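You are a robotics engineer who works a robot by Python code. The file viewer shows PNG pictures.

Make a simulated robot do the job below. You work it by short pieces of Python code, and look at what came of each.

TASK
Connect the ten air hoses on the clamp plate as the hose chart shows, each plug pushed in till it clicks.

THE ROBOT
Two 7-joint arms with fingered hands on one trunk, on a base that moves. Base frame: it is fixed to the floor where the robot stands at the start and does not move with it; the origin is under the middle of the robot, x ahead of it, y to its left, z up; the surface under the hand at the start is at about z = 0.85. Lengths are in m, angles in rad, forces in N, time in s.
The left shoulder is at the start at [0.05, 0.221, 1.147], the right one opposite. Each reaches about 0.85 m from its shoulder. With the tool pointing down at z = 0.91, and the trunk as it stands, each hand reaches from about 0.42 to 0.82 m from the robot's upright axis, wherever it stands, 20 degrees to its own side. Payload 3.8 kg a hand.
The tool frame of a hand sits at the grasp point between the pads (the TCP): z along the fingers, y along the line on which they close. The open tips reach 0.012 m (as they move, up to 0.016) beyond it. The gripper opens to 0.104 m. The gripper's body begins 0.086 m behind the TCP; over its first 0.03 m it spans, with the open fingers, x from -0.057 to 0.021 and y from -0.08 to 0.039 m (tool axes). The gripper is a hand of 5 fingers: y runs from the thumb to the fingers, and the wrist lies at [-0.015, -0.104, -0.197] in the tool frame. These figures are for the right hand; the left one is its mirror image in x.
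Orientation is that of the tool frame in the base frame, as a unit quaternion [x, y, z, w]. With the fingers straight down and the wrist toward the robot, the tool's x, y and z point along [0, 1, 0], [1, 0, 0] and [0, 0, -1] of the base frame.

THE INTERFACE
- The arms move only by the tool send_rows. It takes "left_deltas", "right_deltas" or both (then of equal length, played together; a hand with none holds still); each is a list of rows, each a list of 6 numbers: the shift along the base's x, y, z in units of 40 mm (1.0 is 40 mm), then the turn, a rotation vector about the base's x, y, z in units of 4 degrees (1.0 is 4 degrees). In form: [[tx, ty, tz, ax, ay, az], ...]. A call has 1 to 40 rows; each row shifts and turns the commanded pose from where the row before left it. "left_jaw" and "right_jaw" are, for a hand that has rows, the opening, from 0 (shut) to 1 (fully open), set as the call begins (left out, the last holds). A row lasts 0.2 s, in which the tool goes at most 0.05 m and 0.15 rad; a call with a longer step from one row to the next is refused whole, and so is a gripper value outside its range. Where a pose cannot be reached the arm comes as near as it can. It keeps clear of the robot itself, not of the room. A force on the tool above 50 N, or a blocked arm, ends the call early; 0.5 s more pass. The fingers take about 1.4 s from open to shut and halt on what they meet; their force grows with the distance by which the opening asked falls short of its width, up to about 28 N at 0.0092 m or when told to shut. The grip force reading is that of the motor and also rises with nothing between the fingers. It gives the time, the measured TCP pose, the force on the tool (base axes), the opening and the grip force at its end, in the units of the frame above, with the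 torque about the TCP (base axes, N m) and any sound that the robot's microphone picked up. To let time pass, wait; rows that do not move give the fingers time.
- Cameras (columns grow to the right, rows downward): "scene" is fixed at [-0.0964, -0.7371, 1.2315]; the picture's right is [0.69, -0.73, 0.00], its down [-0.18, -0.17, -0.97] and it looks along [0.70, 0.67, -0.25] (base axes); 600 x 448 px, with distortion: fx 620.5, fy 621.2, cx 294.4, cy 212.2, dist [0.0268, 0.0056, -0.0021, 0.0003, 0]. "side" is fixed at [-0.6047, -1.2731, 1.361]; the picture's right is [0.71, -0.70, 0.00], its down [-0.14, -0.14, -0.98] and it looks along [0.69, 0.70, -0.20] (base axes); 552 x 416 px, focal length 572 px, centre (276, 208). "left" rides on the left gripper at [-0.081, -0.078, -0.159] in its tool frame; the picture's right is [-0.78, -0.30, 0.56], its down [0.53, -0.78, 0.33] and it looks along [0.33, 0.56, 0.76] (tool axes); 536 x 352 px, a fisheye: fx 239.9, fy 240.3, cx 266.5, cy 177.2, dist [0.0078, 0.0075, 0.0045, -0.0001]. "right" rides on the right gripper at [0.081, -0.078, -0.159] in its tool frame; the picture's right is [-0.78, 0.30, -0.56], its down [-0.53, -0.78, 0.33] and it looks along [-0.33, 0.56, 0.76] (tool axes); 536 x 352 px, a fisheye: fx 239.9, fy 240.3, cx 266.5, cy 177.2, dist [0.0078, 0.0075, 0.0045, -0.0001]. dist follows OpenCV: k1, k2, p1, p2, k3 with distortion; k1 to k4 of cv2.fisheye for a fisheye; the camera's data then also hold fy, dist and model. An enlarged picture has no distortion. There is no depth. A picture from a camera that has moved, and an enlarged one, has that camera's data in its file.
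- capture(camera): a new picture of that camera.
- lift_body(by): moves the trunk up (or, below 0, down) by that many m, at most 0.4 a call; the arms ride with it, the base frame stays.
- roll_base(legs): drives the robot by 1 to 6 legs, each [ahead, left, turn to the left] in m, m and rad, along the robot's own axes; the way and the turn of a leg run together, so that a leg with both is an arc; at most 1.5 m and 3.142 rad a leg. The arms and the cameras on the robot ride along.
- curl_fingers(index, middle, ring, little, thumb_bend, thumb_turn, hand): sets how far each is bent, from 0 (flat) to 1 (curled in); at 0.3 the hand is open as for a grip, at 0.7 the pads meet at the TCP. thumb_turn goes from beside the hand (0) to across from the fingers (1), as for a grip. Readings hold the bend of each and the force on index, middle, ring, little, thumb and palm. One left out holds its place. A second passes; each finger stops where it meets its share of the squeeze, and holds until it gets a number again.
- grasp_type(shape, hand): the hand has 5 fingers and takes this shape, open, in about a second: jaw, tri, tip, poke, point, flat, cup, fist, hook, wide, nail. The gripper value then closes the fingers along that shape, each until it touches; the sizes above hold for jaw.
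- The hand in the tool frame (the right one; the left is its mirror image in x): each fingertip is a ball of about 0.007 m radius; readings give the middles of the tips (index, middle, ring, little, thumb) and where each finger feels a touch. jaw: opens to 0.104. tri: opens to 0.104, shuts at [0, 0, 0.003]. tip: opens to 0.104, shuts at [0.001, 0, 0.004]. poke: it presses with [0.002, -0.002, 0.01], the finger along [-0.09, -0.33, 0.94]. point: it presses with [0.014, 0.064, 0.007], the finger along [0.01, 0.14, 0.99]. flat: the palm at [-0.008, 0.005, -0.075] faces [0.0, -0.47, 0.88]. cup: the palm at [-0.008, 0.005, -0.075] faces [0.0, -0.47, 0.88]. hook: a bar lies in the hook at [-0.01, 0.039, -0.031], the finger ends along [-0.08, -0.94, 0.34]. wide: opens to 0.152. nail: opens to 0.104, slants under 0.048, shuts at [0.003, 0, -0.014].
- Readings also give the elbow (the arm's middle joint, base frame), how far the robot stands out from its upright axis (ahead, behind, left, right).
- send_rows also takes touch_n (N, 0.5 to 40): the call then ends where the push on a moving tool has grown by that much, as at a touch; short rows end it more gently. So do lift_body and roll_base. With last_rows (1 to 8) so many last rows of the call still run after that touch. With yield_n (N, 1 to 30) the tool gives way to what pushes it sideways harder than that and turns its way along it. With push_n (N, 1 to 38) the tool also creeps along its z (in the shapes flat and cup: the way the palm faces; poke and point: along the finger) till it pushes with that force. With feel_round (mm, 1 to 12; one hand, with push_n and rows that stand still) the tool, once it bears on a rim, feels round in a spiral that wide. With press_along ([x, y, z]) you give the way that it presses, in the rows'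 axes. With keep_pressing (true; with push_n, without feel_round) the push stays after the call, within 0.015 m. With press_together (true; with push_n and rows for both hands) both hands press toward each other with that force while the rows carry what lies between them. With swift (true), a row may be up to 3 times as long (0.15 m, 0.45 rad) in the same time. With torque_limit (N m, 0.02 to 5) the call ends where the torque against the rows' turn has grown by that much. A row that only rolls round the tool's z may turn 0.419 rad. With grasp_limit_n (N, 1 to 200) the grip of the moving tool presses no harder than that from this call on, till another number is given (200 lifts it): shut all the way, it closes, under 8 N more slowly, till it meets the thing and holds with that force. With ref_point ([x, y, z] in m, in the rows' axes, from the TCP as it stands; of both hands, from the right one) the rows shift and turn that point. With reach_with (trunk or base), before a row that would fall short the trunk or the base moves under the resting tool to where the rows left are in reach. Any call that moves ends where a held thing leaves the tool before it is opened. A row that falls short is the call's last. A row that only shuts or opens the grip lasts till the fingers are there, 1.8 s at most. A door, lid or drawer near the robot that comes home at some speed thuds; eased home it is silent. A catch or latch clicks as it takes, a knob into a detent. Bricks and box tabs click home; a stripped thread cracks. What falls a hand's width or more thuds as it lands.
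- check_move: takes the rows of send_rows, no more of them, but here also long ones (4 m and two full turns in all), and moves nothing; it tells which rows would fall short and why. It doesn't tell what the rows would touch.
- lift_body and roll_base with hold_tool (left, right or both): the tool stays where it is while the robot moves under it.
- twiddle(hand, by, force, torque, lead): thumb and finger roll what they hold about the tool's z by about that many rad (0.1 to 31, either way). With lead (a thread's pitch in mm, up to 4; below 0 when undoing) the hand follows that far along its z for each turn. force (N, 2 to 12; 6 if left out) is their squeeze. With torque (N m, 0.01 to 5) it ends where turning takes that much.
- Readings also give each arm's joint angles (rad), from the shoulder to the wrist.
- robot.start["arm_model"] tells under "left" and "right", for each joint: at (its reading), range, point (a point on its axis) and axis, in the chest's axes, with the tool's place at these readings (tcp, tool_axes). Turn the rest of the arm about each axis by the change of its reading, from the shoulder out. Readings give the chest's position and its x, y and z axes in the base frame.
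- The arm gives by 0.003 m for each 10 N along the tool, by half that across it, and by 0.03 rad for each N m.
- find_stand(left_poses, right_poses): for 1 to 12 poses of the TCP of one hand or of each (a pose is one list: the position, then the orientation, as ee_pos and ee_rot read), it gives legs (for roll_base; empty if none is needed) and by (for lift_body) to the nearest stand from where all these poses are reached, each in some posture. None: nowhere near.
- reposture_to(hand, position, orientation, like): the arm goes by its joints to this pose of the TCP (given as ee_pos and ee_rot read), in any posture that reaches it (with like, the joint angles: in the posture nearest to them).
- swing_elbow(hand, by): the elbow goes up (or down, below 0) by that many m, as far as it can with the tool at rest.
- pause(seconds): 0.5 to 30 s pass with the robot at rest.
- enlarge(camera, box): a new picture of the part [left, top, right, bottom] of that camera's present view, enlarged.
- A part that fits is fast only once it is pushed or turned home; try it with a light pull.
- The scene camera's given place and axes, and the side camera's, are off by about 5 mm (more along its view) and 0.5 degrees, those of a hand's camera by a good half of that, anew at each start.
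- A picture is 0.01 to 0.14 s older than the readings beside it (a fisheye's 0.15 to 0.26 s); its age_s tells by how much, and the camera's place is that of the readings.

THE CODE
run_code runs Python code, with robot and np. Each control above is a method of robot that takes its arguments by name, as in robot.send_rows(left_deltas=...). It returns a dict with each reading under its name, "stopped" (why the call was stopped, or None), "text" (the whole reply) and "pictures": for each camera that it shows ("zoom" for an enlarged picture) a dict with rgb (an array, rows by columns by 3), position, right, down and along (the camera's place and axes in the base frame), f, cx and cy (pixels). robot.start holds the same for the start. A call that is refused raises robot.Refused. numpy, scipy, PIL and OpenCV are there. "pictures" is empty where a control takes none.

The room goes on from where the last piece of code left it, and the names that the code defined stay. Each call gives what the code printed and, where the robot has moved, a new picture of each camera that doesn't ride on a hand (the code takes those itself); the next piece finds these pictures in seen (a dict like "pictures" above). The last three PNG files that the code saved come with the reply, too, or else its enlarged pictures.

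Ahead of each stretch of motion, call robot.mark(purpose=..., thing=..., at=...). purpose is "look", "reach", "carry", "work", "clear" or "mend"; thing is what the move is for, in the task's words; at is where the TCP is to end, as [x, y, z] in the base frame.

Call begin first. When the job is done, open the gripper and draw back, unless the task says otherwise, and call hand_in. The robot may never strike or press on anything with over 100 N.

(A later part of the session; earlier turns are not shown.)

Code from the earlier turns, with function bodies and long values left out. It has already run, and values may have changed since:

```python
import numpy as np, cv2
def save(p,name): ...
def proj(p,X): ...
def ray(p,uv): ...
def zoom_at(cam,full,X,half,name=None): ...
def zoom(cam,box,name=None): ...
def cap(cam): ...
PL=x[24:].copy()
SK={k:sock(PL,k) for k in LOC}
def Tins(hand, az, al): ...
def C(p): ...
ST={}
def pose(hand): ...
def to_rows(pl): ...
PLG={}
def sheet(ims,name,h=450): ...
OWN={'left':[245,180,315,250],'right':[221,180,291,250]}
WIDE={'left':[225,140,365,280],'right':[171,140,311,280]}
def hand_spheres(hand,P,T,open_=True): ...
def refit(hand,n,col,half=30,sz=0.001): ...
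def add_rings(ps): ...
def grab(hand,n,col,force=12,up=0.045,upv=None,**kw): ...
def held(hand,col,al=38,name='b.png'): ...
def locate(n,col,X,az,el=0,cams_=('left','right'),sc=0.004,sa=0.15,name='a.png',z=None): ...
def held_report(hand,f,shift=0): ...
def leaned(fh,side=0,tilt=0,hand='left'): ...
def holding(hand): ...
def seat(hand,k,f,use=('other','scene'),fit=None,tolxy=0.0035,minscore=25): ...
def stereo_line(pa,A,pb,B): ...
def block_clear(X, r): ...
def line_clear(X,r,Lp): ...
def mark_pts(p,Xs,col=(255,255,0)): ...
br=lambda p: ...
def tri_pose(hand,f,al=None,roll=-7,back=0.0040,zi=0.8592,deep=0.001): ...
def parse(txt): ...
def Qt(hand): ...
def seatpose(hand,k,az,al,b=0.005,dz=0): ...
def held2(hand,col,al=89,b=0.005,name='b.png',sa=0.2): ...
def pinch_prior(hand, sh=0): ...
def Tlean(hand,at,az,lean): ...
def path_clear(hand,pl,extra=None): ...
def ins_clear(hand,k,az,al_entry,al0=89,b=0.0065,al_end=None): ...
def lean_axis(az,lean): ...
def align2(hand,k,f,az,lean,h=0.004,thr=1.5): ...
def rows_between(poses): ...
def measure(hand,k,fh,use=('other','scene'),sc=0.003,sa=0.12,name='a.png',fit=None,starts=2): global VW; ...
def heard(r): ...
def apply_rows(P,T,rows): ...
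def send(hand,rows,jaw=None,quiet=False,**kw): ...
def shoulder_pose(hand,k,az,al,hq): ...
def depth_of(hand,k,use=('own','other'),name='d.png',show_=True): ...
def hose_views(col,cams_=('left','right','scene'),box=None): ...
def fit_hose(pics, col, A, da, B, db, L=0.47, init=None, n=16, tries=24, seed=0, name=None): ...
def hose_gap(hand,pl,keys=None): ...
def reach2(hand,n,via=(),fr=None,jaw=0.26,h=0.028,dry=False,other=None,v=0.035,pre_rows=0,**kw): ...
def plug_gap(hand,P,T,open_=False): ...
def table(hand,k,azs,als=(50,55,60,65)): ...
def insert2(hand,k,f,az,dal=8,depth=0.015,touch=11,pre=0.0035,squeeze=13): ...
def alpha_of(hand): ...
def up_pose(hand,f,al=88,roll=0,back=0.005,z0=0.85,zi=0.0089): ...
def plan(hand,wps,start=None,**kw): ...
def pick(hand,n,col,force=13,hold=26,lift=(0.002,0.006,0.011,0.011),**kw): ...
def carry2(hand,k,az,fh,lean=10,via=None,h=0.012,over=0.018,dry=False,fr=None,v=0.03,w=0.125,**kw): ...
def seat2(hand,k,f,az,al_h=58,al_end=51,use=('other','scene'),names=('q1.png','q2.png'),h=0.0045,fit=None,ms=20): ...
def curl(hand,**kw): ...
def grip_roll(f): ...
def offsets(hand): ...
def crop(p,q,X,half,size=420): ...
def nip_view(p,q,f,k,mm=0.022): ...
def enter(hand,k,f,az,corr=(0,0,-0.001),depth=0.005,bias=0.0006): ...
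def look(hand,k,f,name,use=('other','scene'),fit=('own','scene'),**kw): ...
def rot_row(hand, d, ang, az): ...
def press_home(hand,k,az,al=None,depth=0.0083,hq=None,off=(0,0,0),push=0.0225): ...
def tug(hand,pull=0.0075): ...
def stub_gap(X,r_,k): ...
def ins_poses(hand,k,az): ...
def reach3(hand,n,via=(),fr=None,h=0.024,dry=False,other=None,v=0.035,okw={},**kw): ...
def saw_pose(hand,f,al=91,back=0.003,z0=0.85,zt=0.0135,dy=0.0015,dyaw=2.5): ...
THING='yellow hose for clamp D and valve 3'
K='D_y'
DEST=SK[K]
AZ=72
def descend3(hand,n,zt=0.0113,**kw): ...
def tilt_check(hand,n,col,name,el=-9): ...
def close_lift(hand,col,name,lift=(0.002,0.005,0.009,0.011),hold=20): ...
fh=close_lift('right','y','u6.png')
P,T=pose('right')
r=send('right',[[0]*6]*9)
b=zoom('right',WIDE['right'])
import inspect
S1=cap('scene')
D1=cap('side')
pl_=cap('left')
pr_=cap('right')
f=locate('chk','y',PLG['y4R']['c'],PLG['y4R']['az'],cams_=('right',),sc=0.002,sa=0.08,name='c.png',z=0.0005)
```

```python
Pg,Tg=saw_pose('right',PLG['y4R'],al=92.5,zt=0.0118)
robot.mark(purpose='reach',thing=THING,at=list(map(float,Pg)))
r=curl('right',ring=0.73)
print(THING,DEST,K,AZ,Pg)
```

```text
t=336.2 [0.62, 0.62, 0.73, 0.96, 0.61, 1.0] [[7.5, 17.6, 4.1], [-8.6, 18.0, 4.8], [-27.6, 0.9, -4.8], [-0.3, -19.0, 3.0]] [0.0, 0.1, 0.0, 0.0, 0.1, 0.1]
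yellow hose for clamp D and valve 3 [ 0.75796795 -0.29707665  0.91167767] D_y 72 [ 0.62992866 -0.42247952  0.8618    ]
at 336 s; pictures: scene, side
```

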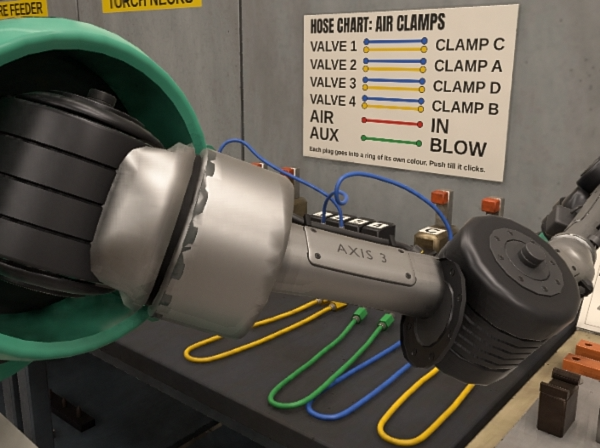

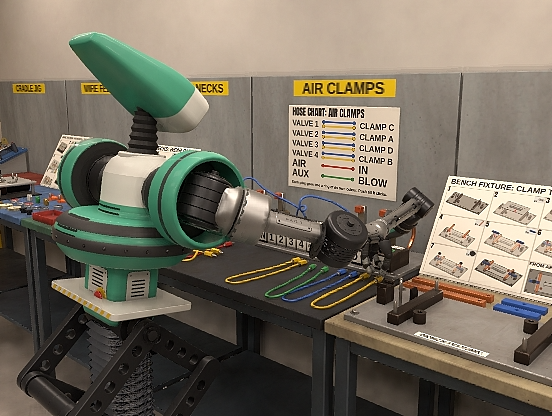

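```python
kw=dict(al=95,back=0.0035,dy=0.0012,dyaw=0.5)
Pg,Tg=saw_pose('right',PLG['y4R'],zt=0.0128,**kw)
rows=to_rows(plan('right',[(Pg+[0,0,0.009],Tg),(Pg,Tg,0.005)],v=0.014,w=0.07)); print(len(rows), robot.check_move(right_deltas=rows)['text'][:300])
r=descend3('right','y4R',zt=0.0128,**kw)
print(ST['right_fingertips'], alpha_of('right'))
f=tilt_check('right','y4R','y','a.png')
```

```text
6 every row is in reach
right fingertips at the last pose, as now bent (base frame): [[0.619, -0.407, 0.859], [0.636, -0.405, 0.857], [0.656, -0.42, 0.865], [0.671, -0.428, 0.92], [0.63, -0.442, 0.859]]
t=337.6 ee_pos=[0.63, -0.4216, 0.8635] wrist_force=[0.5, 0.0, 2.3] finger forces=[0.0, 0.2, 2.0, 0.1, 0.1, 0.0] tips [[7.5, 17.6, 4.1], [-8.6, 18.0, 4.8], [-0.3, -19.0, 3.0]] 
[None, None, [-0.0237, 0.0009, 0.0011], None, None]
[[0.0075, 0.0176, 0.0041], [-0.0086, 0.018, 0.0048], [-0.0263, 0.0007, -0.0045], [-0.036, -0.009, -0.0611], [-0.0003, -0.019, 0.003]] 5.043745234054608
tmp [ 0.6328 -0.421   0.8584] az 5.6 el -7.4 roll 61 cost -57.7 
[(57.7, [0.0, 0.0, 0.0]), (57.5, [-0.0, 0.0, -0.0]), (57.2, [-0.0, 0.0, 0.0]), (55.2, [-0.2, -0.0, 0.1])]
in tool [-3.3  0.3  4.8]
at 338 s; pictures: scene, side, a.png
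```

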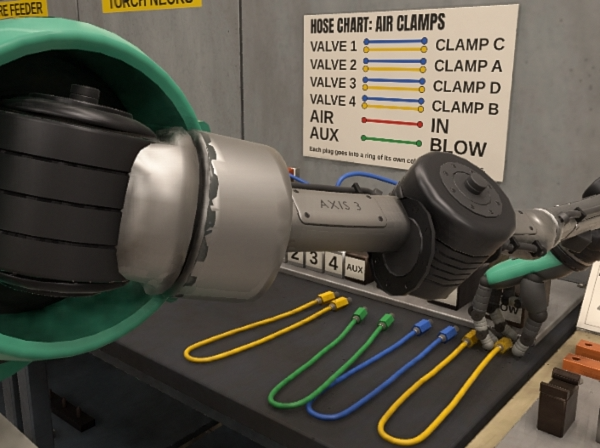

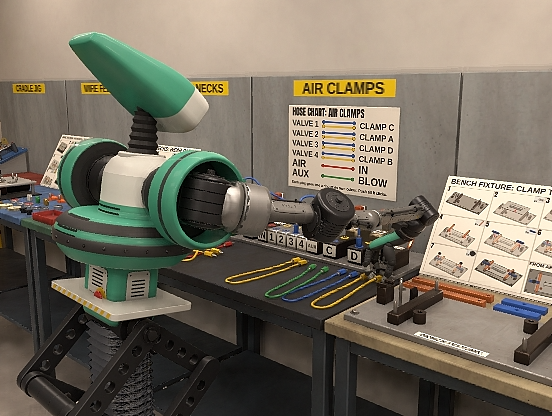

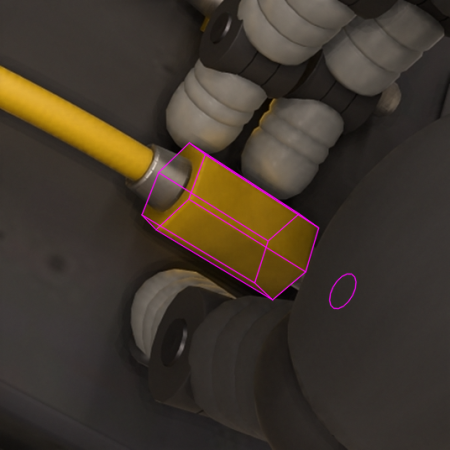

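```python
def close_lift2(hand,col,name,lift=(0.002,0.005,0.009,0.011),hold=20):
    r=curl(hand,index=0.72,middle=0.72,thumb_bend=0.72,thumb_turn=1.0); o=offsets(hand) if r.get(hand+'_touch') else [None]*3; print('offsets',o)
    if None in o or r[hand+'_finger forces'][4]<5 or o[2]>3.3 or o[0]+o[1]>4.5: print('BAD CLOSE'); return None
    robot.mark(purpose='carry',thing=THING,at=list(map(float,DEST+[0,0,0.035])))
    r=send(hand,[[0,0,d_/0.04,0,0,0] for d_ in lift],grasp_limit_n=hold)
    if r['stopped']: print('LOST'); return None
    fh=held2(hand,col,al=83,b=0.0035,name=name,sa=0.12); o=offsets(hand); print('roll %.0f'%grip_roll(fh),'offsets',o)
    if None in o or abs(o[2])>4.6 or abs(o[0]+o[1])>6.5 or fh['score']<20: print('BAD GRIP'); fh['bad']=True
    return fh
fh=close_lift2('right','y','a.png')
```

```text
t=341.8 [0.62, 0.62, 0.73, 0.96, 0.7, 1.0] [[6.1, 14.9, 5.0], [-13.0, 15.7, 5.0], [-26.3, 0.7, -4.5], [0.1, -11.1, 3.6]] [4.2, 9.5, 0.0, 0.0, 9.2, 0.0]
offsets [-0.3, 4.0, 1.3]
t=343.1 ee_pos=[0.6286, -0.4224, 0.8889] wrist_force=[-0.2, -0.6, -0.7] finger forces=[8.5, 6.2, 0.0, 0.0, 14.8, 0.0] tips [[7.5, 23.5, 6.7], [-13.6, 21.8, 6.5], [0.6, -1.7, 0.5]] 
held: centre [-4.6 10.   5.8] tilt 86.6 side -5.6 alts [(22.8, [0.0, 0.0, 0.0]), (22.2, [-0.2, -0.3, 0.4]), (22.1, [-0.1, -0.2, 0.2]), (21.4, [-0.6, 0.1, 0.3])]
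roll 26 offsets [-0.4, 0.2, 0.4]
at 343 s; pictures: scene, side, a.png
```

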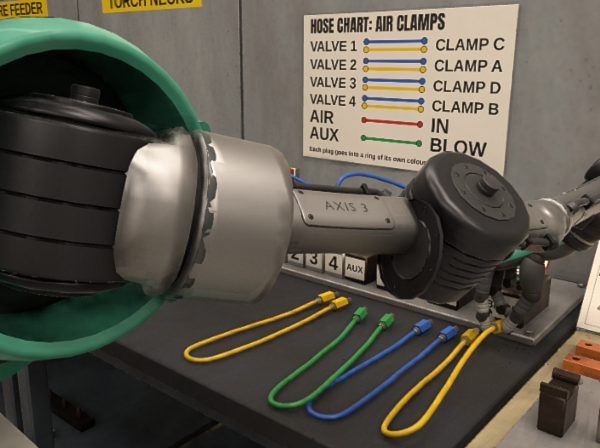

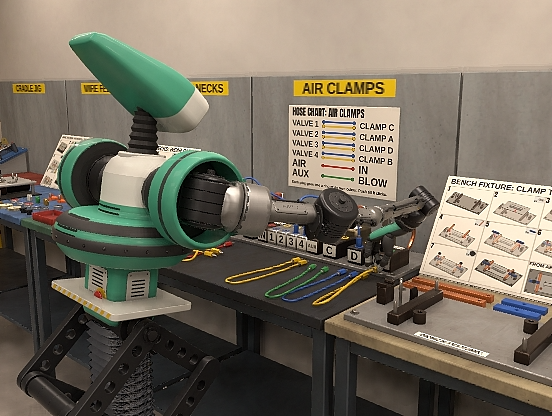

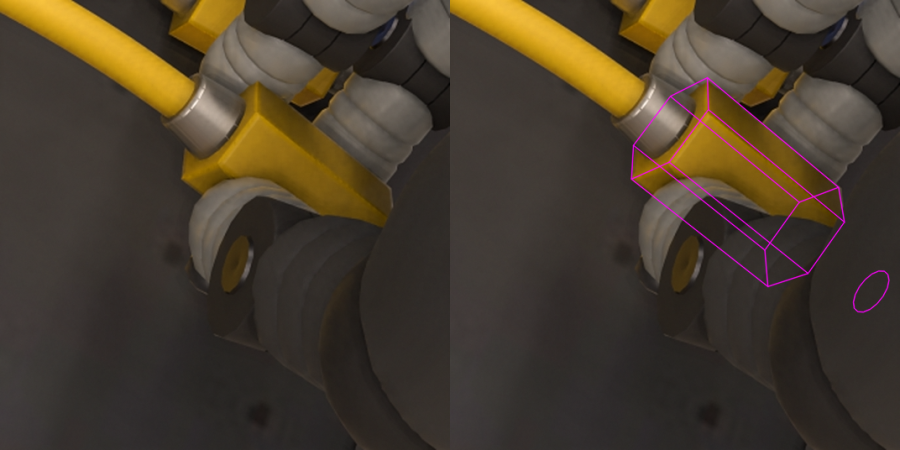

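```python
r=send('right',[[0,0,0.003/0.04,0,0,0]]*3,jaw=0.0,grasp_limit_n=20)
print(ST['right_bend'],ST['right_touch'])
_=cap('left')
fh=held2('right','y',al=84,b=0.004,name='a.png',sa=0.12); print('roll %.0f'%grip_roll(fh),'offsets',offsets('right'))
```

```text
t=344.2 ee_pos=[0.6292, -0.4233, 0.8973] wrist_force=[0.0, -0.3, -0.5] finger forces=[10.5, 10.0, 0.1, 0.1, 20.3, 0.0] tips [[9.6, 17.0, 5.2], [-9.1, 18.3, 5.6], [1.3, -6.6, 1.6]] 
[0.61, 0.61, 0.97, 1.0, 0.67, 1.0] [[0.0105, 0.0132, 0.0061], [-0.0088, 0.0124, 0.0061], None, None, [0.0021, -0.0026, 0.0027]]
held: centre [-2.3  6.4  4.2] tilt 87.4 side 1.4 alts [(27.2, [0.0, 0.0, 0.0]), (27.1, [0.2, 0.1, -0.2]), (26.9, [0.1, 0.1, -0.1]), (18.4, [0.1, 0.2, -0.1])]
roll -30 offsets [0.9, 0.5, 1.1]
at 344 s; pictures: scene, side, a.png
```

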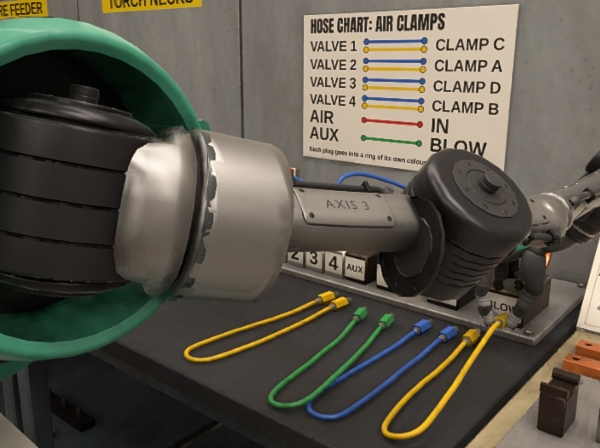

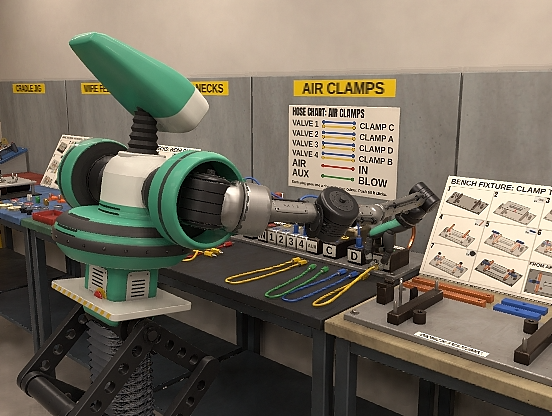

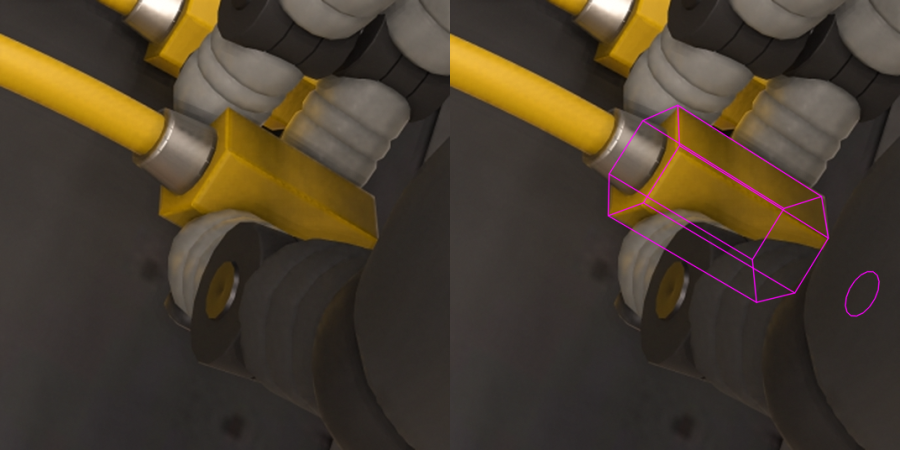

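```python
print(ST['right_fingertips'])
for lean in (27,23):
    pl=carry2('right','D_y',72,fh,lean=lean,via=[[0.645,-0.40,0.945],[0.70,-0.365,0.972]],h=0.008,over=0.014,dry=True)
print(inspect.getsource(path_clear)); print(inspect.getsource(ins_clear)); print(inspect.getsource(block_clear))
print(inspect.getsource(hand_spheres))
```

```text
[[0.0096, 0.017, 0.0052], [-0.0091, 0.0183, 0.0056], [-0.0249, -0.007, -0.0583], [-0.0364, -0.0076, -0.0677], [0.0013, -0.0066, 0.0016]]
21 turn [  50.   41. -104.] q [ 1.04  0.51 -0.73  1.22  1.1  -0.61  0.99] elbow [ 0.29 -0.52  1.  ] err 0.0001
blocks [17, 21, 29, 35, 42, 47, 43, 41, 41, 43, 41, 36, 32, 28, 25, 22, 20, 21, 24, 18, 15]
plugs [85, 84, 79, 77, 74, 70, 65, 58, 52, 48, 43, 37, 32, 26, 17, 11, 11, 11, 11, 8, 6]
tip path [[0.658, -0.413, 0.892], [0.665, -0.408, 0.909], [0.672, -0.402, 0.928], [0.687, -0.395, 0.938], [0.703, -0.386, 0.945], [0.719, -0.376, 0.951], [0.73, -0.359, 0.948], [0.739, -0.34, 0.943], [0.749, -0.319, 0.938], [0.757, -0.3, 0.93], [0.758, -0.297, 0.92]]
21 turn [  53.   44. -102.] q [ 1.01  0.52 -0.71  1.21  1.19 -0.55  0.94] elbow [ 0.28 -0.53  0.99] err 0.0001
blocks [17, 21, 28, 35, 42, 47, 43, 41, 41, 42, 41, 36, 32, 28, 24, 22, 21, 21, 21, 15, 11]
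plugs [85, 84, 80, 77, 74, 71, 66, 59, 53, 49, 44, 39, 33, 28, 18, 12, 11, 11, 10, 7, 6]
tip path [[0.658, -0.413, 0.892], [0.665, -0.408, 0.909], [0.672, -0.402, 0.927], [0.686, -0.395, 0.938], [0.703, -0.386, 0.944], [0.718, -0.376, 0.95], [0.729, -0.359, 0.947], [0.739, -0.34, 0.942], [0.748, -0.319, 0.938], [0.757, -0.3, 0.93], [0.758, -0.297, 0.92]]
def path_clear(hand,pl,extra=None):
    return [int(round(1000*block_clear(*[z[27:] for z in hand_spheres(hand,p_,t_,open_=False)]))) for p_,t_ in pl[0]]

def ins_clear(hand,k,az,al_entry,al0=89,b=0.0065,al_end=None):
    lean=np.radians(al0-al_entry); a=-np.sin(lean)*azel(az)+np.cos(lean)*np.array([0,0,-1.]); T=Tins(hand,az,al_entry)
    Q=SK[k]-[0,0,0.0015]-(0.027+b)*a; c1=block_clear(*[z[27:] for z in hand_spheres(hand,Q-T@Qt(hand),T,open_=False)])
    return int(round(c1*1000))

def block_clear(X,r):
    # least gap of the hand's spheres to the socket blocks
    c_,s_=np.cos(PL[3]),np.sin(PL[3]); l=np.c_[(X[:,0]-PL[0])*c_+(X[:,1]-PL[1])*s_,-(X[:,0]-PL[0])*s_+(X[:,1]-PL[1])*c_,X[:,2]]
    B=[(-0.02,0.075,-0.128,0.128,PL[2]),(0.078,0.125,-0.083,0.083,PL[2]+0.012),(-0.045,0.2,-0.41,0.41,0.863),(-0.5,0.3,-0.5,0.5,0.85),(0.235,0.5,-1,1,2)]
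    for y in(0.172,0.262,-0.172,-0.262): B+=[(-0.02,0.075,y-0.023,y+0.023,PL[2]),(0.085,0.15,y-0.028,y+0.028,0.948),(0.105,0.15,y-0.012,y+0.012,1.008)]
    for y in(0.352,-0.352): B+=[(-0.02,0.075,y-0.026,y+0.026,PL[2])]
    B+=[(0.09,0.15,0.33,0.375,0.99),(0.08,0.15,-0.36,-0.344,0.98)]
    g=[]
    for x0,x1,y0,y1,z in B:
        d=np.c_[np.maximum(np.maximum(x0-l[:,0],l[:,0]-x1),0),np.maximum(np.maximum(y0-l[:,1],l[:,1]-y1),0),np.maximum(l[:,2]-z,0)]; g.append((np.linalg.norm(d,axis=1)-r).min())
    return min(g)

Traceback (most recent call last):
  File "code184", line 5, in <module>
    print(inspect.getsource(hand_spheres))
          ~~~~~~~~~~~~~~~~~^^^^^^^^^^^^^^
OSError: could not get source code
at 344 s; pictures: none, as the robot has not moved
```

```python
r=carry2('right','D_y',72,fh,lean=24,via=[[0.645,-0.40,0.945],[0.70,-0.365,0.972]],h=0.008,over=0.014)
print(offsets('right'), alpha_of('right'))
S1=cap('scene'); D1=cap('side')
_=cap('left'); pl_=cap('left'); pr_=cap('right'); sheet([pl_,pr_],'b.png',480)
```

```text
t=349.2 ee_pos=[0.7543, -0.2868, 0.9497] wrist_force=[-0.5, 0.2, -0.4] finger forces=[13.0, 9.5, 0.1, 0.1, 23.2, 0.1] tips [[10.3, 19.5, 6.8], [-10.5, 17.5, 6.4], [3.8, -3.8, 0.8]] 
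[-2.5, -0.9, 1.2] 63.560229804422114
at 349 s; pictures: scene, side, b.png
```

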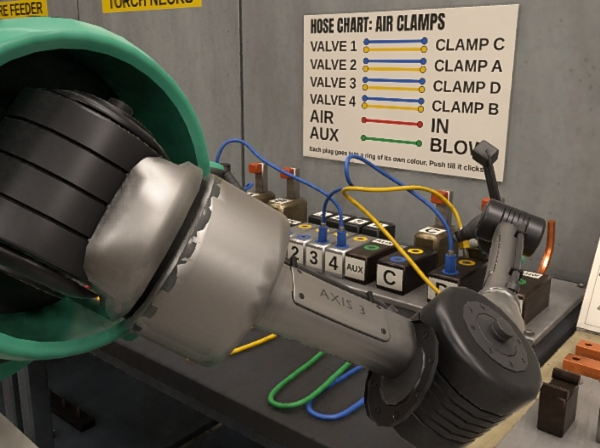

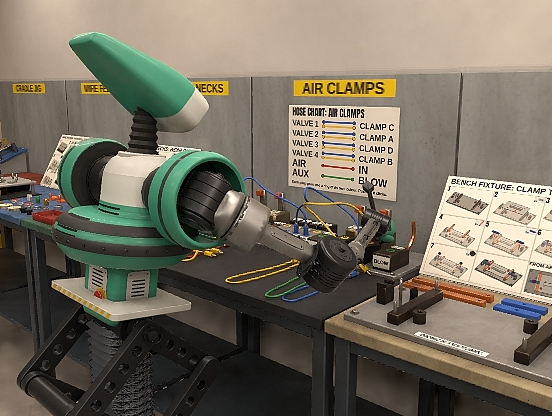

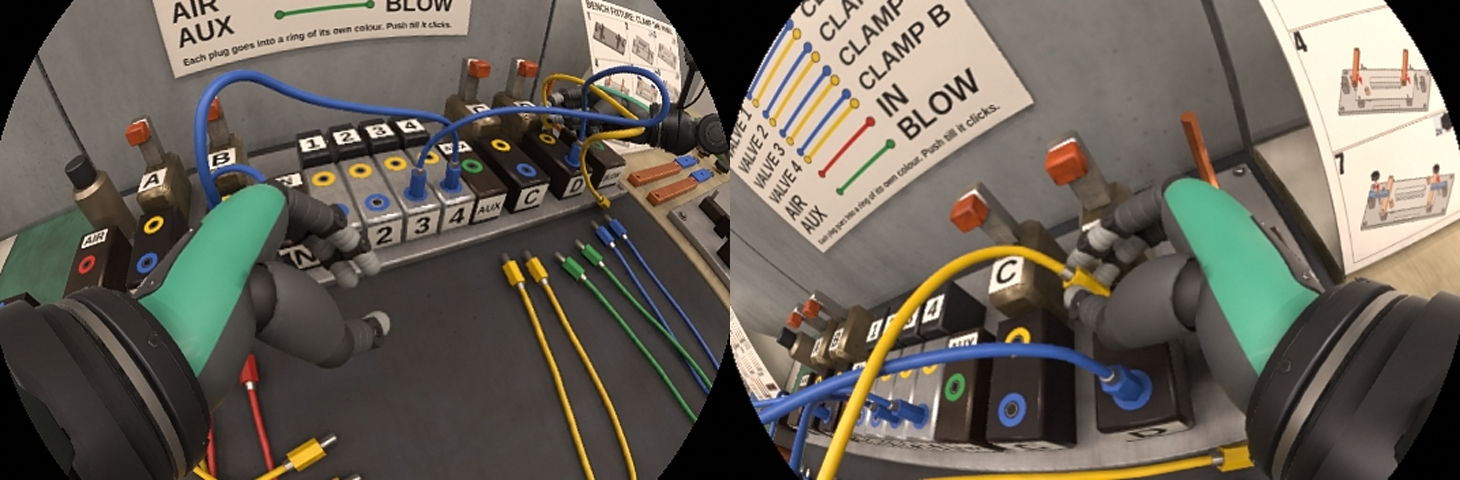

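```python
f=look('right','D_y',fh,'a.png',use=('other','scene','side'),fit=('own','scene'),sa=0.2,starts=4)
print(grip_roll(f))
p=zoom('right',WIDE['right']); save(p,'b.png')
```

```text
held: centre [-2.6  6.8  4.5] tilt 87.4 side -2.2 alts [(49.1, [0.0, 0.0, 0.0]), (49.1, [0.0, 0.0, 0.0]), (48.7, [-0.0, -0.0, 0.0]), (48.2, [-0.0, -0.0, -0.0])]
own shift [1.6 1.6] 155 other [ 0.  -0.4] 267 | tip - socket (mm) [-2.9 -0.5  8.9] lean (deg) [-10.5 -20.9]
14.56112251274535
at 356 s; pictures: a.png, b.png
```

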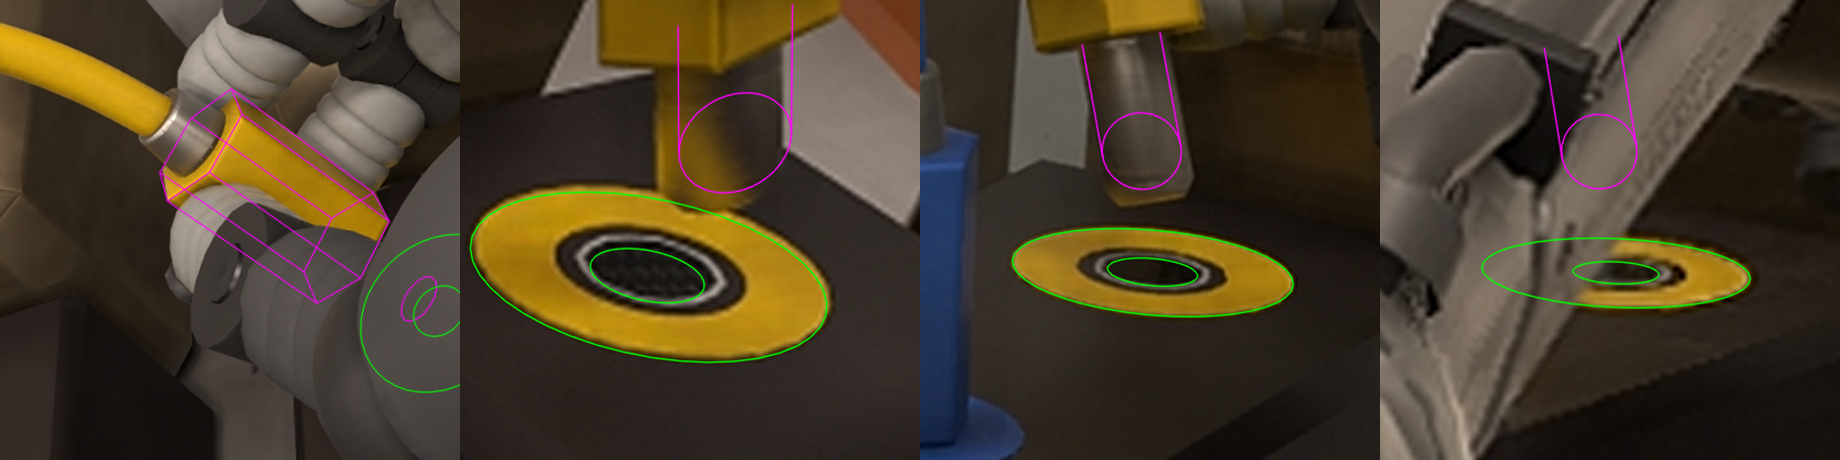

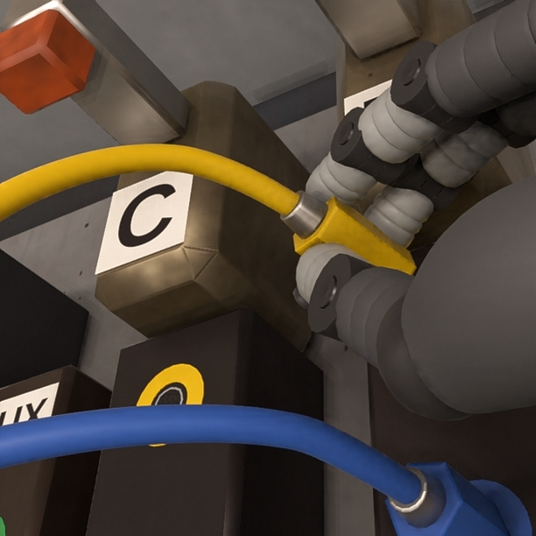

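```python
r=enter('right','D_y',f,72,corr=(0.0011,0.0003,-0.0014),depth=0.0045)
_=cap('left')
f=look('right','D_y',f,'a.png',use=('other','scene'),fit=('own','scene'),sa=0.1,starts=3); print(offsets('right'))
```

```text
t=356.7 ee_pos=[0.7552, -0.2884, 0.9418] wrist_force=[-4.9, 0.3, 5.7] finger forces=[12.8, 18.5, 0.1, 0.1, 24.5, 0.0] tips [[10.3, 19.5, 6.8], [-8.1, 16.0, 6.9], [5.4, -4.9, 1.5]] 
held: centre [-1.1  6.4  7.2] tilt 87.2 side -5.7 alts [(47.6, [0.0, 0.0, 0.0]), (46.9, [0.0, 0.0, -0.0]), (46.1, [-0.0, 0.0, 0.0])]
own shift [0.3 0.3] 137 other [ 0.3 -0.7] 276 | tip - socket (mm) [-1.6  2.8  1.3] lean (deg) [-13.4 -19.6]
[-1.8, -0.8, 0.5]
at 357 s; pictures: scene, side, a.png
```

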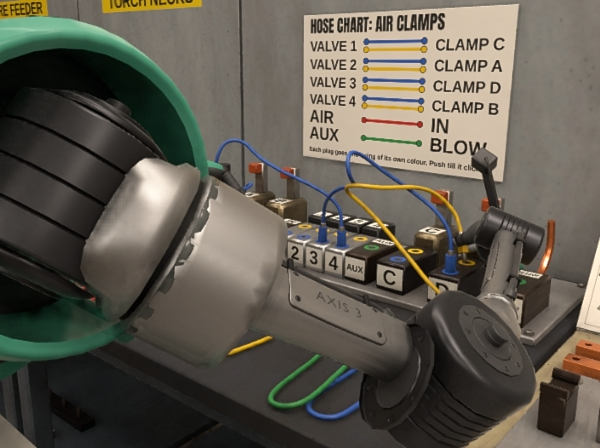

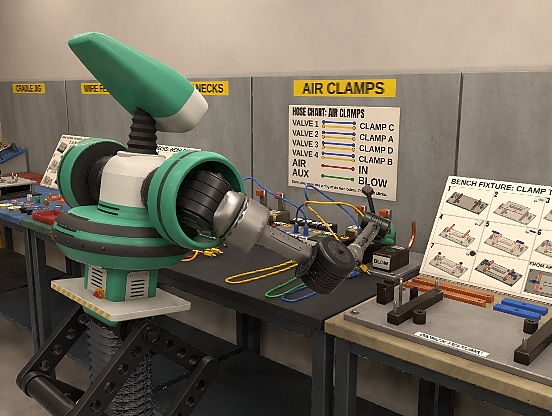

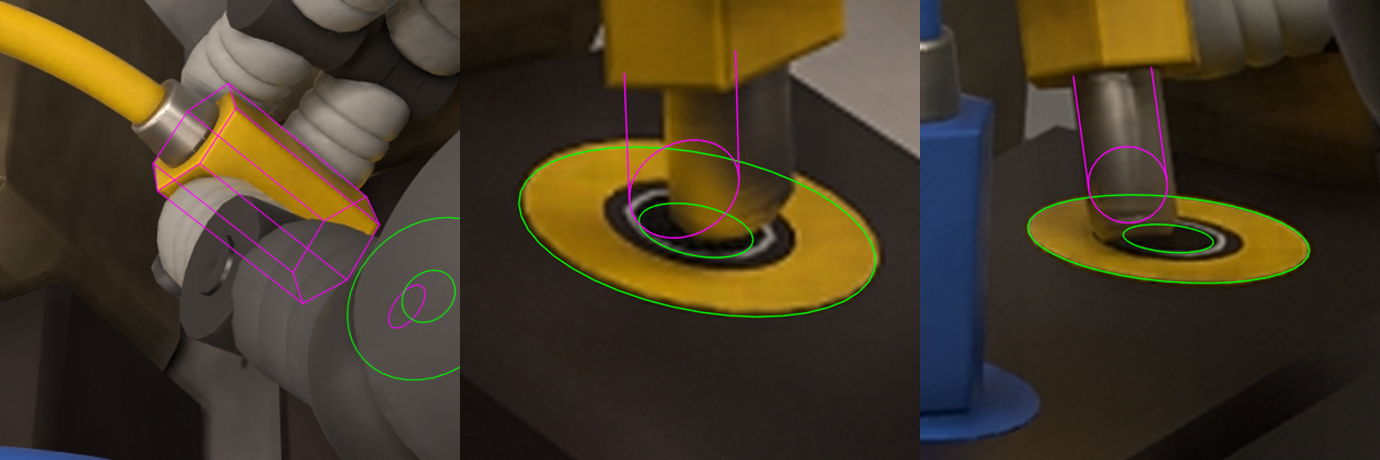

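```python
print(ST['right_touch'],ST['right_fingertips'],ST['right_wrist_force'],ST['right_ft_torque'])
P,T=pose('right'); print(np.round(T,2)); print(PL)
X=SK['D_y']+[0.015,-0.015,0.025]
fo=C(cap('left')); a=zoom_at('left',fo,X,30); b=zoom_at('scene',C(S1),X,45); c=zoom_at('side',C(D1),X,34)
Xs,rs=hand_spheres('right',P,T,open_=False); print(len(Xs))
print(np.round((Xs[:27]-P)@T*1000).astype(int).tolist(), np.round(rs[:27]*1000))
sheet([a,b],'a.png',700)
```

```text
[[0.0105, 0.0158, 0.005], [-0.0074, 0.0124, 0.0061], None, None, [0.0064, -0.0001, 0.002]] [[0.0103, 0.0195, 0.0068], [-0.0081, 0.016, 0.0069], [-0.0249, -0.0035, -0.0665], [-0.037, -0.0047, -0.0702], [0.0054, -0.0049, 0.0015]] [-4.9, 0.3, 5.7] [-0.06, -0.13, -0.09]
[[ 0.15  0.95  0.28]
 [ 0.42 -0.32  0.85]
 [ 0.9  -0.02 -0.45]]
[ 0.6893851  -0.03829993  0.91167767  0.052152  ]
118
[[8, 13, 4], [9, 17, 0], [9, 21, -4], [10, 25, -8], [11, 28, -14], [11, 32, -20], [12, 35, -26], [12, 34, -33], [12, 33, -40], [13, 31, -47], [13, 30, -54], [13, 29, -61], [13, 28, -68], [-9, 12, 4], [-9, 16, -1], [-9, 21, -5], [-9, 25, -10], [-9, 29, -17], [-8, 32, -23], [-8, 36, -30], [-8, 35, -37], [-7, 34, -44], [-7, 32, -52], [-7, 31, -59], [-6, 30, -66], [-6, 29, -73], [-26, 27, -70]] [ 7.  8.  8.  9.  9.  9.  9.  9. 10. 10. 10. 11. 11.  7.  8.  8.  9.  9.
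  9.  9.  9. 10. 10. 10. 11. 11. 11.]
at 357 s; pictures: a.png
```

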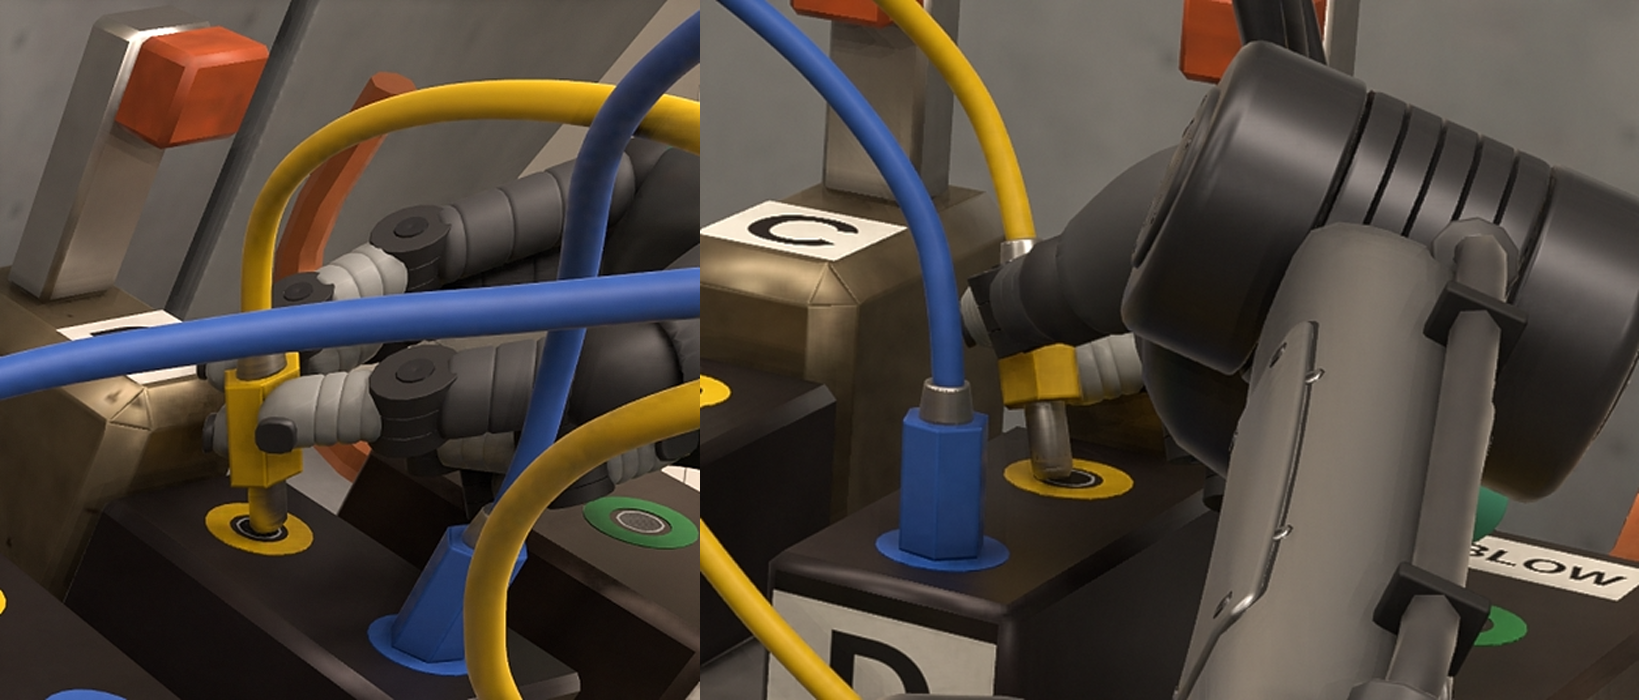

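```python
import cv2
def L2W(l):
    c_,s_=np.cos(PL[3]),np.sin(PL[3]); l=np.atleast_2d(np.array(l,float))
    return np.c_[PL[0]+c_*l[:,0]-s_*l[:,1],PL[1]+s_*l[:,0]+c_*l[:,1],l[:,2]]
def W2L(X):
    c_,s_=np.cos(PL[3]),np.sin(PL[3]); X=np.atleast_2d(X)
    return np.c_[(X[:,0]-PL[0])*c_+(X[:,1]-PL[1])*s_,-(X[:,0]-PL[0])*s_+(X[:,1]-PL[1])*c_,X[:,2]]
def draw_box(im,q,b,z0=0.863,col=(0,255,255)):
    x0,x1,y0,y1,z=b; V=L2W([[x,y,zz] for x in(x0,x1) for y in(y0,y1) for zz in(z0,z)]); U=np.array([proj(q,v) for v in V]).reshape(-1,2)
    for i,j in[(0,1),(2,3),(4,5),(6,7),(1,3),(1,5),(3,7),(5,7)]: cv2.line(im,tuple(np.round(U[i]).astype(int)),tuple(np.round(U[j]).astype(int)),col,1,cv2.LINE_AA)
print(W2L(SK['D_y']),W2L(SK['C_y']),W2L(SK['D_b']))
ims=[]
X=L2W([0.095,-0.2,0.935])[0]
for cn,fu,hf in(('left',C(cap('left')),36),('right',C(cap('right')),110),('scene',C(S1),45)):
    p=zoom_at(cn,fu,X,hf); q=C(p); im=np.ascontiguousarray(p['rgb'].copy())
    for y in(-0.172,-0.262):
        draw_box(im,q,(0.085,0.15,y-0.028,y+0.028,0.948)); draw_box(im,q,(-0.02,0.075,y-0.023,y+0.023,PL[2]),col=(0,255,0))
    ims.append(im)
sheet(ims,'a.png',640)
```

```text
[[ 0.055      -0.262       0.91167767]] [[ 0.055      -0.172       0.91167767]] [[ 2.08166817e-17 -2.62000000e-01  9.11677667e-01]]
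at 357 s; pictures: none, as the robot has not moved
```

View /tmp/a.png

```text
The path /tmp/a.png does not exist. Please provide a valid path.
```

```python
import os
print(os.getcwd())
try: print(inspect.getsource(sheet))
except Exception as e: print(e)
from PIL import Image
Image.fromarray(np.hstack([cv2.resize(i,(640,640)) for i in ims])).save('ov.png')
```

```text
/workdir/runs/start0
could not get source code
at 357 s; pictures: ov.png
```

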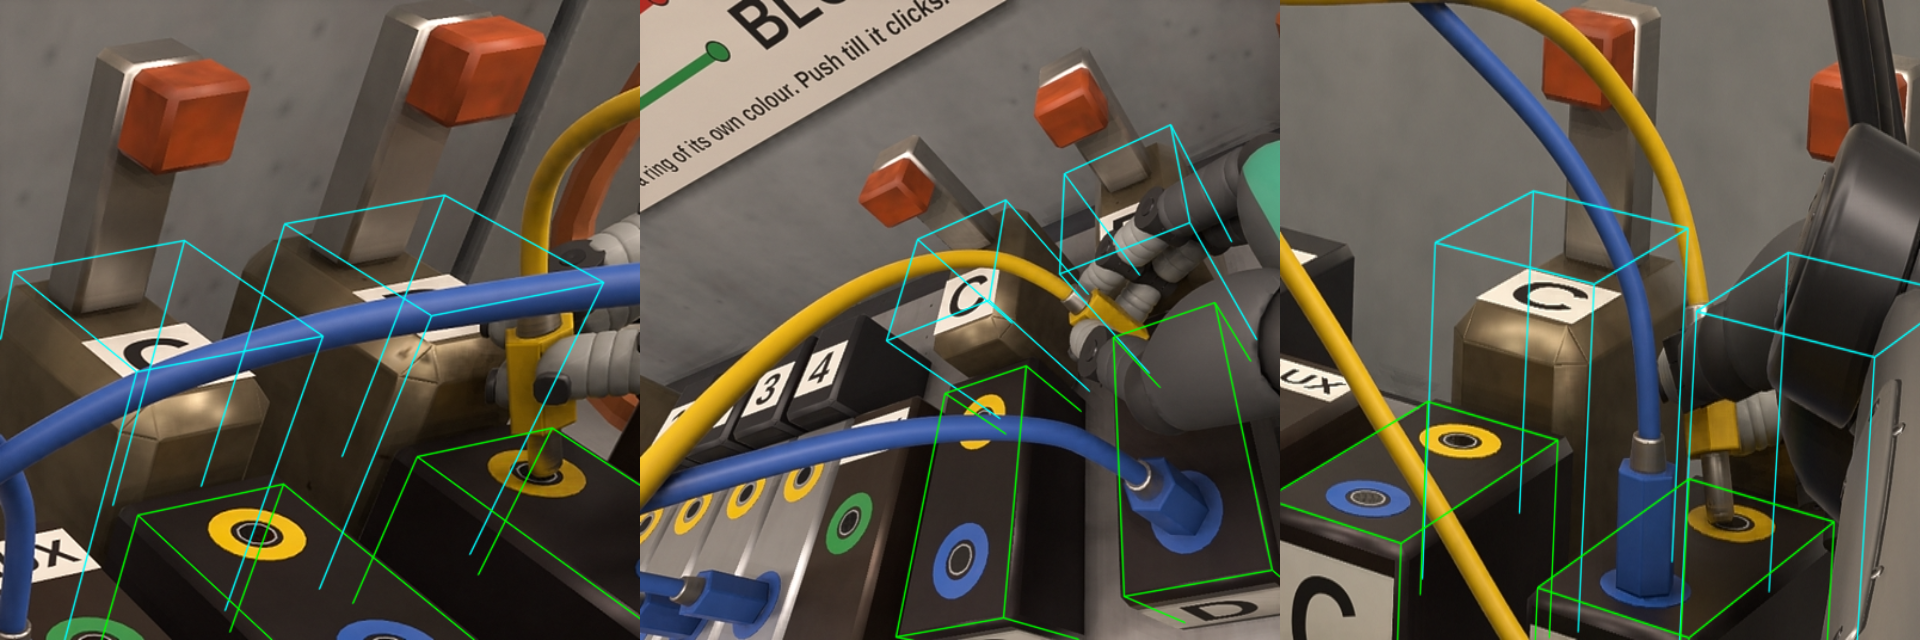

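```python
X=L2W([0.095,-0.2,0.935])[0]; PS={}
for cn,fu,hf in(('left',C(cap('left')),36),('right',C(cap('right')),110),('scene',C(S1),45)):
    PS[cn]=zoom_at(cn,fu,X,hf); print(PS[cn]['rgb'].shape)
def tr(obs):
    R=[]
    for cn,(u,v) in obs.items():
        p=C(PS[cn]); s=PS[cn]['rgb'].shape[0]/640; R.append((np.array(p['position']),ray(p,(u*s,v*s))))
    A=sum(np.eye(3)-np.outer(d,d)/np.dot(d,d) for o,d in R); b=sum((np.eye(3)-np.outer(d,d)/np.dot(d,d))@o for o,d in R); X=np.linalg.solve(A,b)
    return np.round(W2L(X)[0],4),[round(1000*np.linalg.norm(np.cross(X-o,d/np.linalg.norm(d))),1) for o,d in R]
print(ray(C(PS['left']),(100,100)))
print(tr({'left':(250,377),'right':(353,318),'scene':(294,323)}))
print(tr({'left':(150,398),'right':(295,337),'scene':(197,298)}))
print(tr({'left':(180,324),'right':(359,268),'scene':(339,294)}))
print(tr({'right':(354,358),'scene':(272,365)}))
```

```text
(536, 536, 3)
(536, 536, 3)
(447, 600, 3)
(array([0.45851959, 0.05136124, 1.1319995 ]), array([ 0.80168092, -0.51423709, -0.30474236]))
Traceback (most recent call last):
  File "code191", line 11, in <module>
    print(tr({'left':(250,377),'right':(353,318),'scene':(294,323)}))
          ~~^^^^^^^^^^^^^^^^^^^^^^^^^^^^^^^^^^^^^^^^^^^^^^^^^^^^^^^^
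  File "code191", line 8, in tr
    A=sum(np.eye(3)-np.outer(d,d)/np.dot(d,d) for o,d in R); b=sum((np.eye(3)-np.outer(d,d)/np.dot(d,d))@o for o,d in R); X=np.linalg.solve(A,b)
  File "code191", line 8, in <genexpr>
    A=sum(np.eye(3)-np.outer(d,d)/np.dot(d,d) for o,d in R); b=sum((np.eye(3)-np.outer(d,d)/np.dot(d,d))@o for o,d in R); X=np.linalg.solve(A,b)
                                  ~~~~~~^^^^^
ValueError: shapes (2,3) and (2,3) not aligned: 3 (dim 1) != 2 (dim 0)
at 357 s; pictures: 993_zoom.png, 994_zoom.png, 995_zoom.png
```

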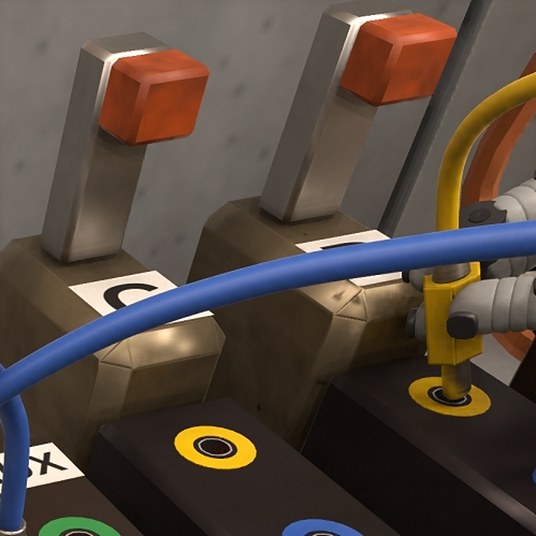

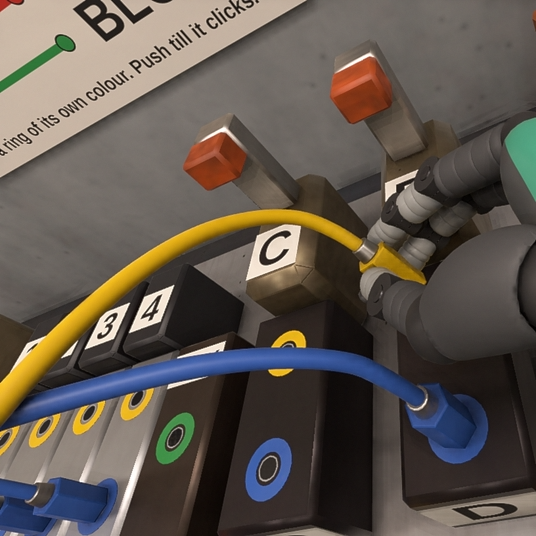

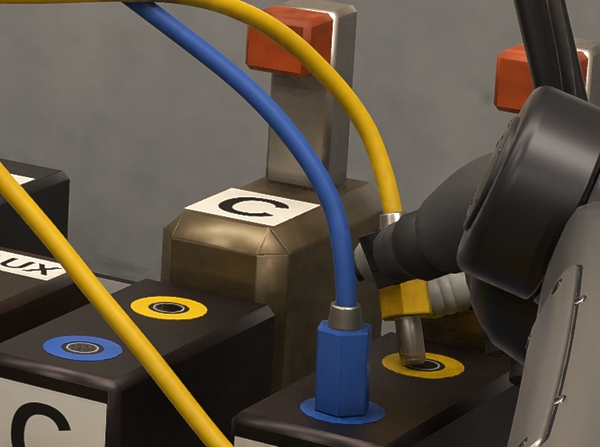

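```python
def tr(obs,PS=None):
    PS=PS or globals()['PS']
    R=[ray(C(PS[cn]),uv) for cn,uv in obs.items()]
    A=sum(np.eye(3)-np.outer(d,d) for o,d in R); b=sum((np.eye(3)-np.outer(d,d))@o for o,d in R); X=np.linalg.solve(A,b)
    return np.round(W2L(X)[0],4),[round(1000*np.linalg.norm(np.cross(X-o,d)),1) for o,d in R]
print('label FR',tr({'left':(210,316),'right':(295,266),'scene':(275,225)}))
print('label FL',tr({'right':(247,281),'scene':(185,208)}))
print('label BR',tr({'left':(151,271),'right':(301,224),'scene':(318,205)}))
print('front face top right',tr({'right':(296,299),'scene':(257,254)}))
print('side face top front',tr({'right':(316,285),'scene':(285,253)}))
print('front face top left',tr({'right':(254,302),'left':(131,368),'scene':(171,238)}))
print('pad',tr({'left':(161,82),'right':(186,160),'scene':(250,18)}))
```

```text
label FR (array([ 0.0922, -0.1893,  0.9341]), [np.float64(1.6), np.float64(2.5), np.float64(1.3)])
label FL (array([ 0.0903, -0.1581,  0.935 ]), [np.float64(1.0), np.float64(1.0)])
label BR (array([ 0.1247, -0.1882,  0.9339]), [np.float64(2.7), np.float64(3.7), np.float64(1.4)])
front face top right (array([ 0.0681, -0.1951,  0.9324]), [np.float64(1.3), np.float64(1.3)])
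side face top front (array([ 0.0725, -0.2046,  0.9326]), [np.float64(0.4), np.float64(0.4)])
front face top left (array([ 0.0839, -0.1565,  0.9259]), [np.float64(1.8), np.float64(1.6), np.float64(0.5)])
pad (array([ 0.1197, -0.1655,  0.9984]), [np.float64(0.7), np.float64(2.6), np.float64(2.8)])
at 357 s; pictures: none, as the robot has not moved
```

```python
def boxes():
    B=[(-0.02,0.075,-0.128,0.128,PL[2]),(0.078,0.125,-0.083,0.083,PL[2]+0.012),(-0.045,0.2,-0.41,0.41,0.863),(-0.5,0.3,-0.5,0.5,0.85),(0.235,0.5,-1,1,2)]
    for y in(0.172,0.262,-0.172,-0.262): B+=[(-0.022,0.077,y-0.023,y+0.023,PL[2]),(0.083,0.16,y-0.023,y+0.023,0.935),(0.115,0.155,y-0.012,y+0.012,1.008)]
    for y in(0.352,-0.352): B+=[(-0.02,0.075,y-0.026,y+0.026,PL[2])]
    B+=[(0.09,0.15,0.33,0.375,0.99),(0.08,0.15,-0.36,-0.344,0.98)]
    return B
def block_clear(X,r,which=False):
    l=W2L(X); g=[]; ii=[]
    for x0,x1,y0,y1,z in boxes():
        d=np.c_[np.maximum(np.maximum(x0-l[:,0],l[:,0]-x1),0),np.maximum(np.maximum(y0-l[:,1],l[:,1]-y1),0),np.maximum(l[:,2]-z,0)]; e=np.linalg.norm(d,axis=1)-r; g.append(e.min()); ii.append(e.argmin())
    return (min(g),int(np.argmin(g)),int(ii[int(np.argmin(g))])) if which else min(g)
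def fing(hand,P,T,dy):
    X,r=hand_spheres(hand,P,T,open_=False); X=X[:26]; w=np.tile(np.linspace(1,0.1,13),2); return X+np.outer(w*dy,T[:,1]),r[:26]
P,T=pose('right'); print('now',block_clear(*fing('right',P,T,0.004),which=True), plug_gap('right',P,T))
def scan(hand,k,azs,yoff=0.0,al0=87):
    for az in azs:
        o=[]
        for al,lean,dep,dy,yo in((63,al0-63,0.002,0,yoff),(55,8,0.006,0,yoff),(52,0,0.008,0,yoff)):
            a=lean_axis(az,lean); T=Tins(hand,az,al); Q=SK[k]-[0,0,dep]-0.030*a; P=Q-T@(Qt(hand)+[0,yo,0])
            o.append((int(1000*block_clear(*fing(hand,P,T,yo))),int(1000*block_clear(*[z[27:] for z in hand_spheres(hand,P,T,open_=False)])),int(1000*plug_gap(hand,P,T))))
        for hq,dy in((0.032,0.005),(0.0235,-0.001)):
            P,T=shoulder_pose(hand,k,az,48,hq); o.append((int(1000*block_clear(*fing(hand,P,T,dy))),int(1000*block_clear(*[z[27:] for z in hand_spheres(hand,P,T,open_=False)])),int(1000*plug_gap(hand,P,T))))
        print(k,az,o)
scan('right','D_y',(72,66,60,55,50,45),yoff=0.006)
```

```text
now (np.float64(0.00032721664745082556), 15, 16) 0.006206286529360686
D_y 72 [(-2, 3, 5), (0, 7, 6), (2, 6, 7), (3, 16, 14), (2, 11, 13)]
D_y 66 [(0, 3, 1), (3, 8, 3), (5, 7, 3), (5, 19, 12), (4, 11, 9)]
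D_y 60 [(0, 4, -2), (5, 9, 0), (6, 8, 0), (7, 20, 9), (7, 12, 6)]
D_y 55 [(2, 5, -5), (6, 10, -3), (7, 9, -3), (9, 20, 8), (8, 13, 3)]
D_y 50 [(4, 3, -7), (6, 11, -5), (7, 11, -5), (10, 21, 7), (8, 14, 1)]
D_y 45 [(4, 2, -7), (6, 10, -5), (7, 13, -6), (11, 23, 6), (9, 16, 0)]
at 357 s; pictures: none, as the robot has not moved
```

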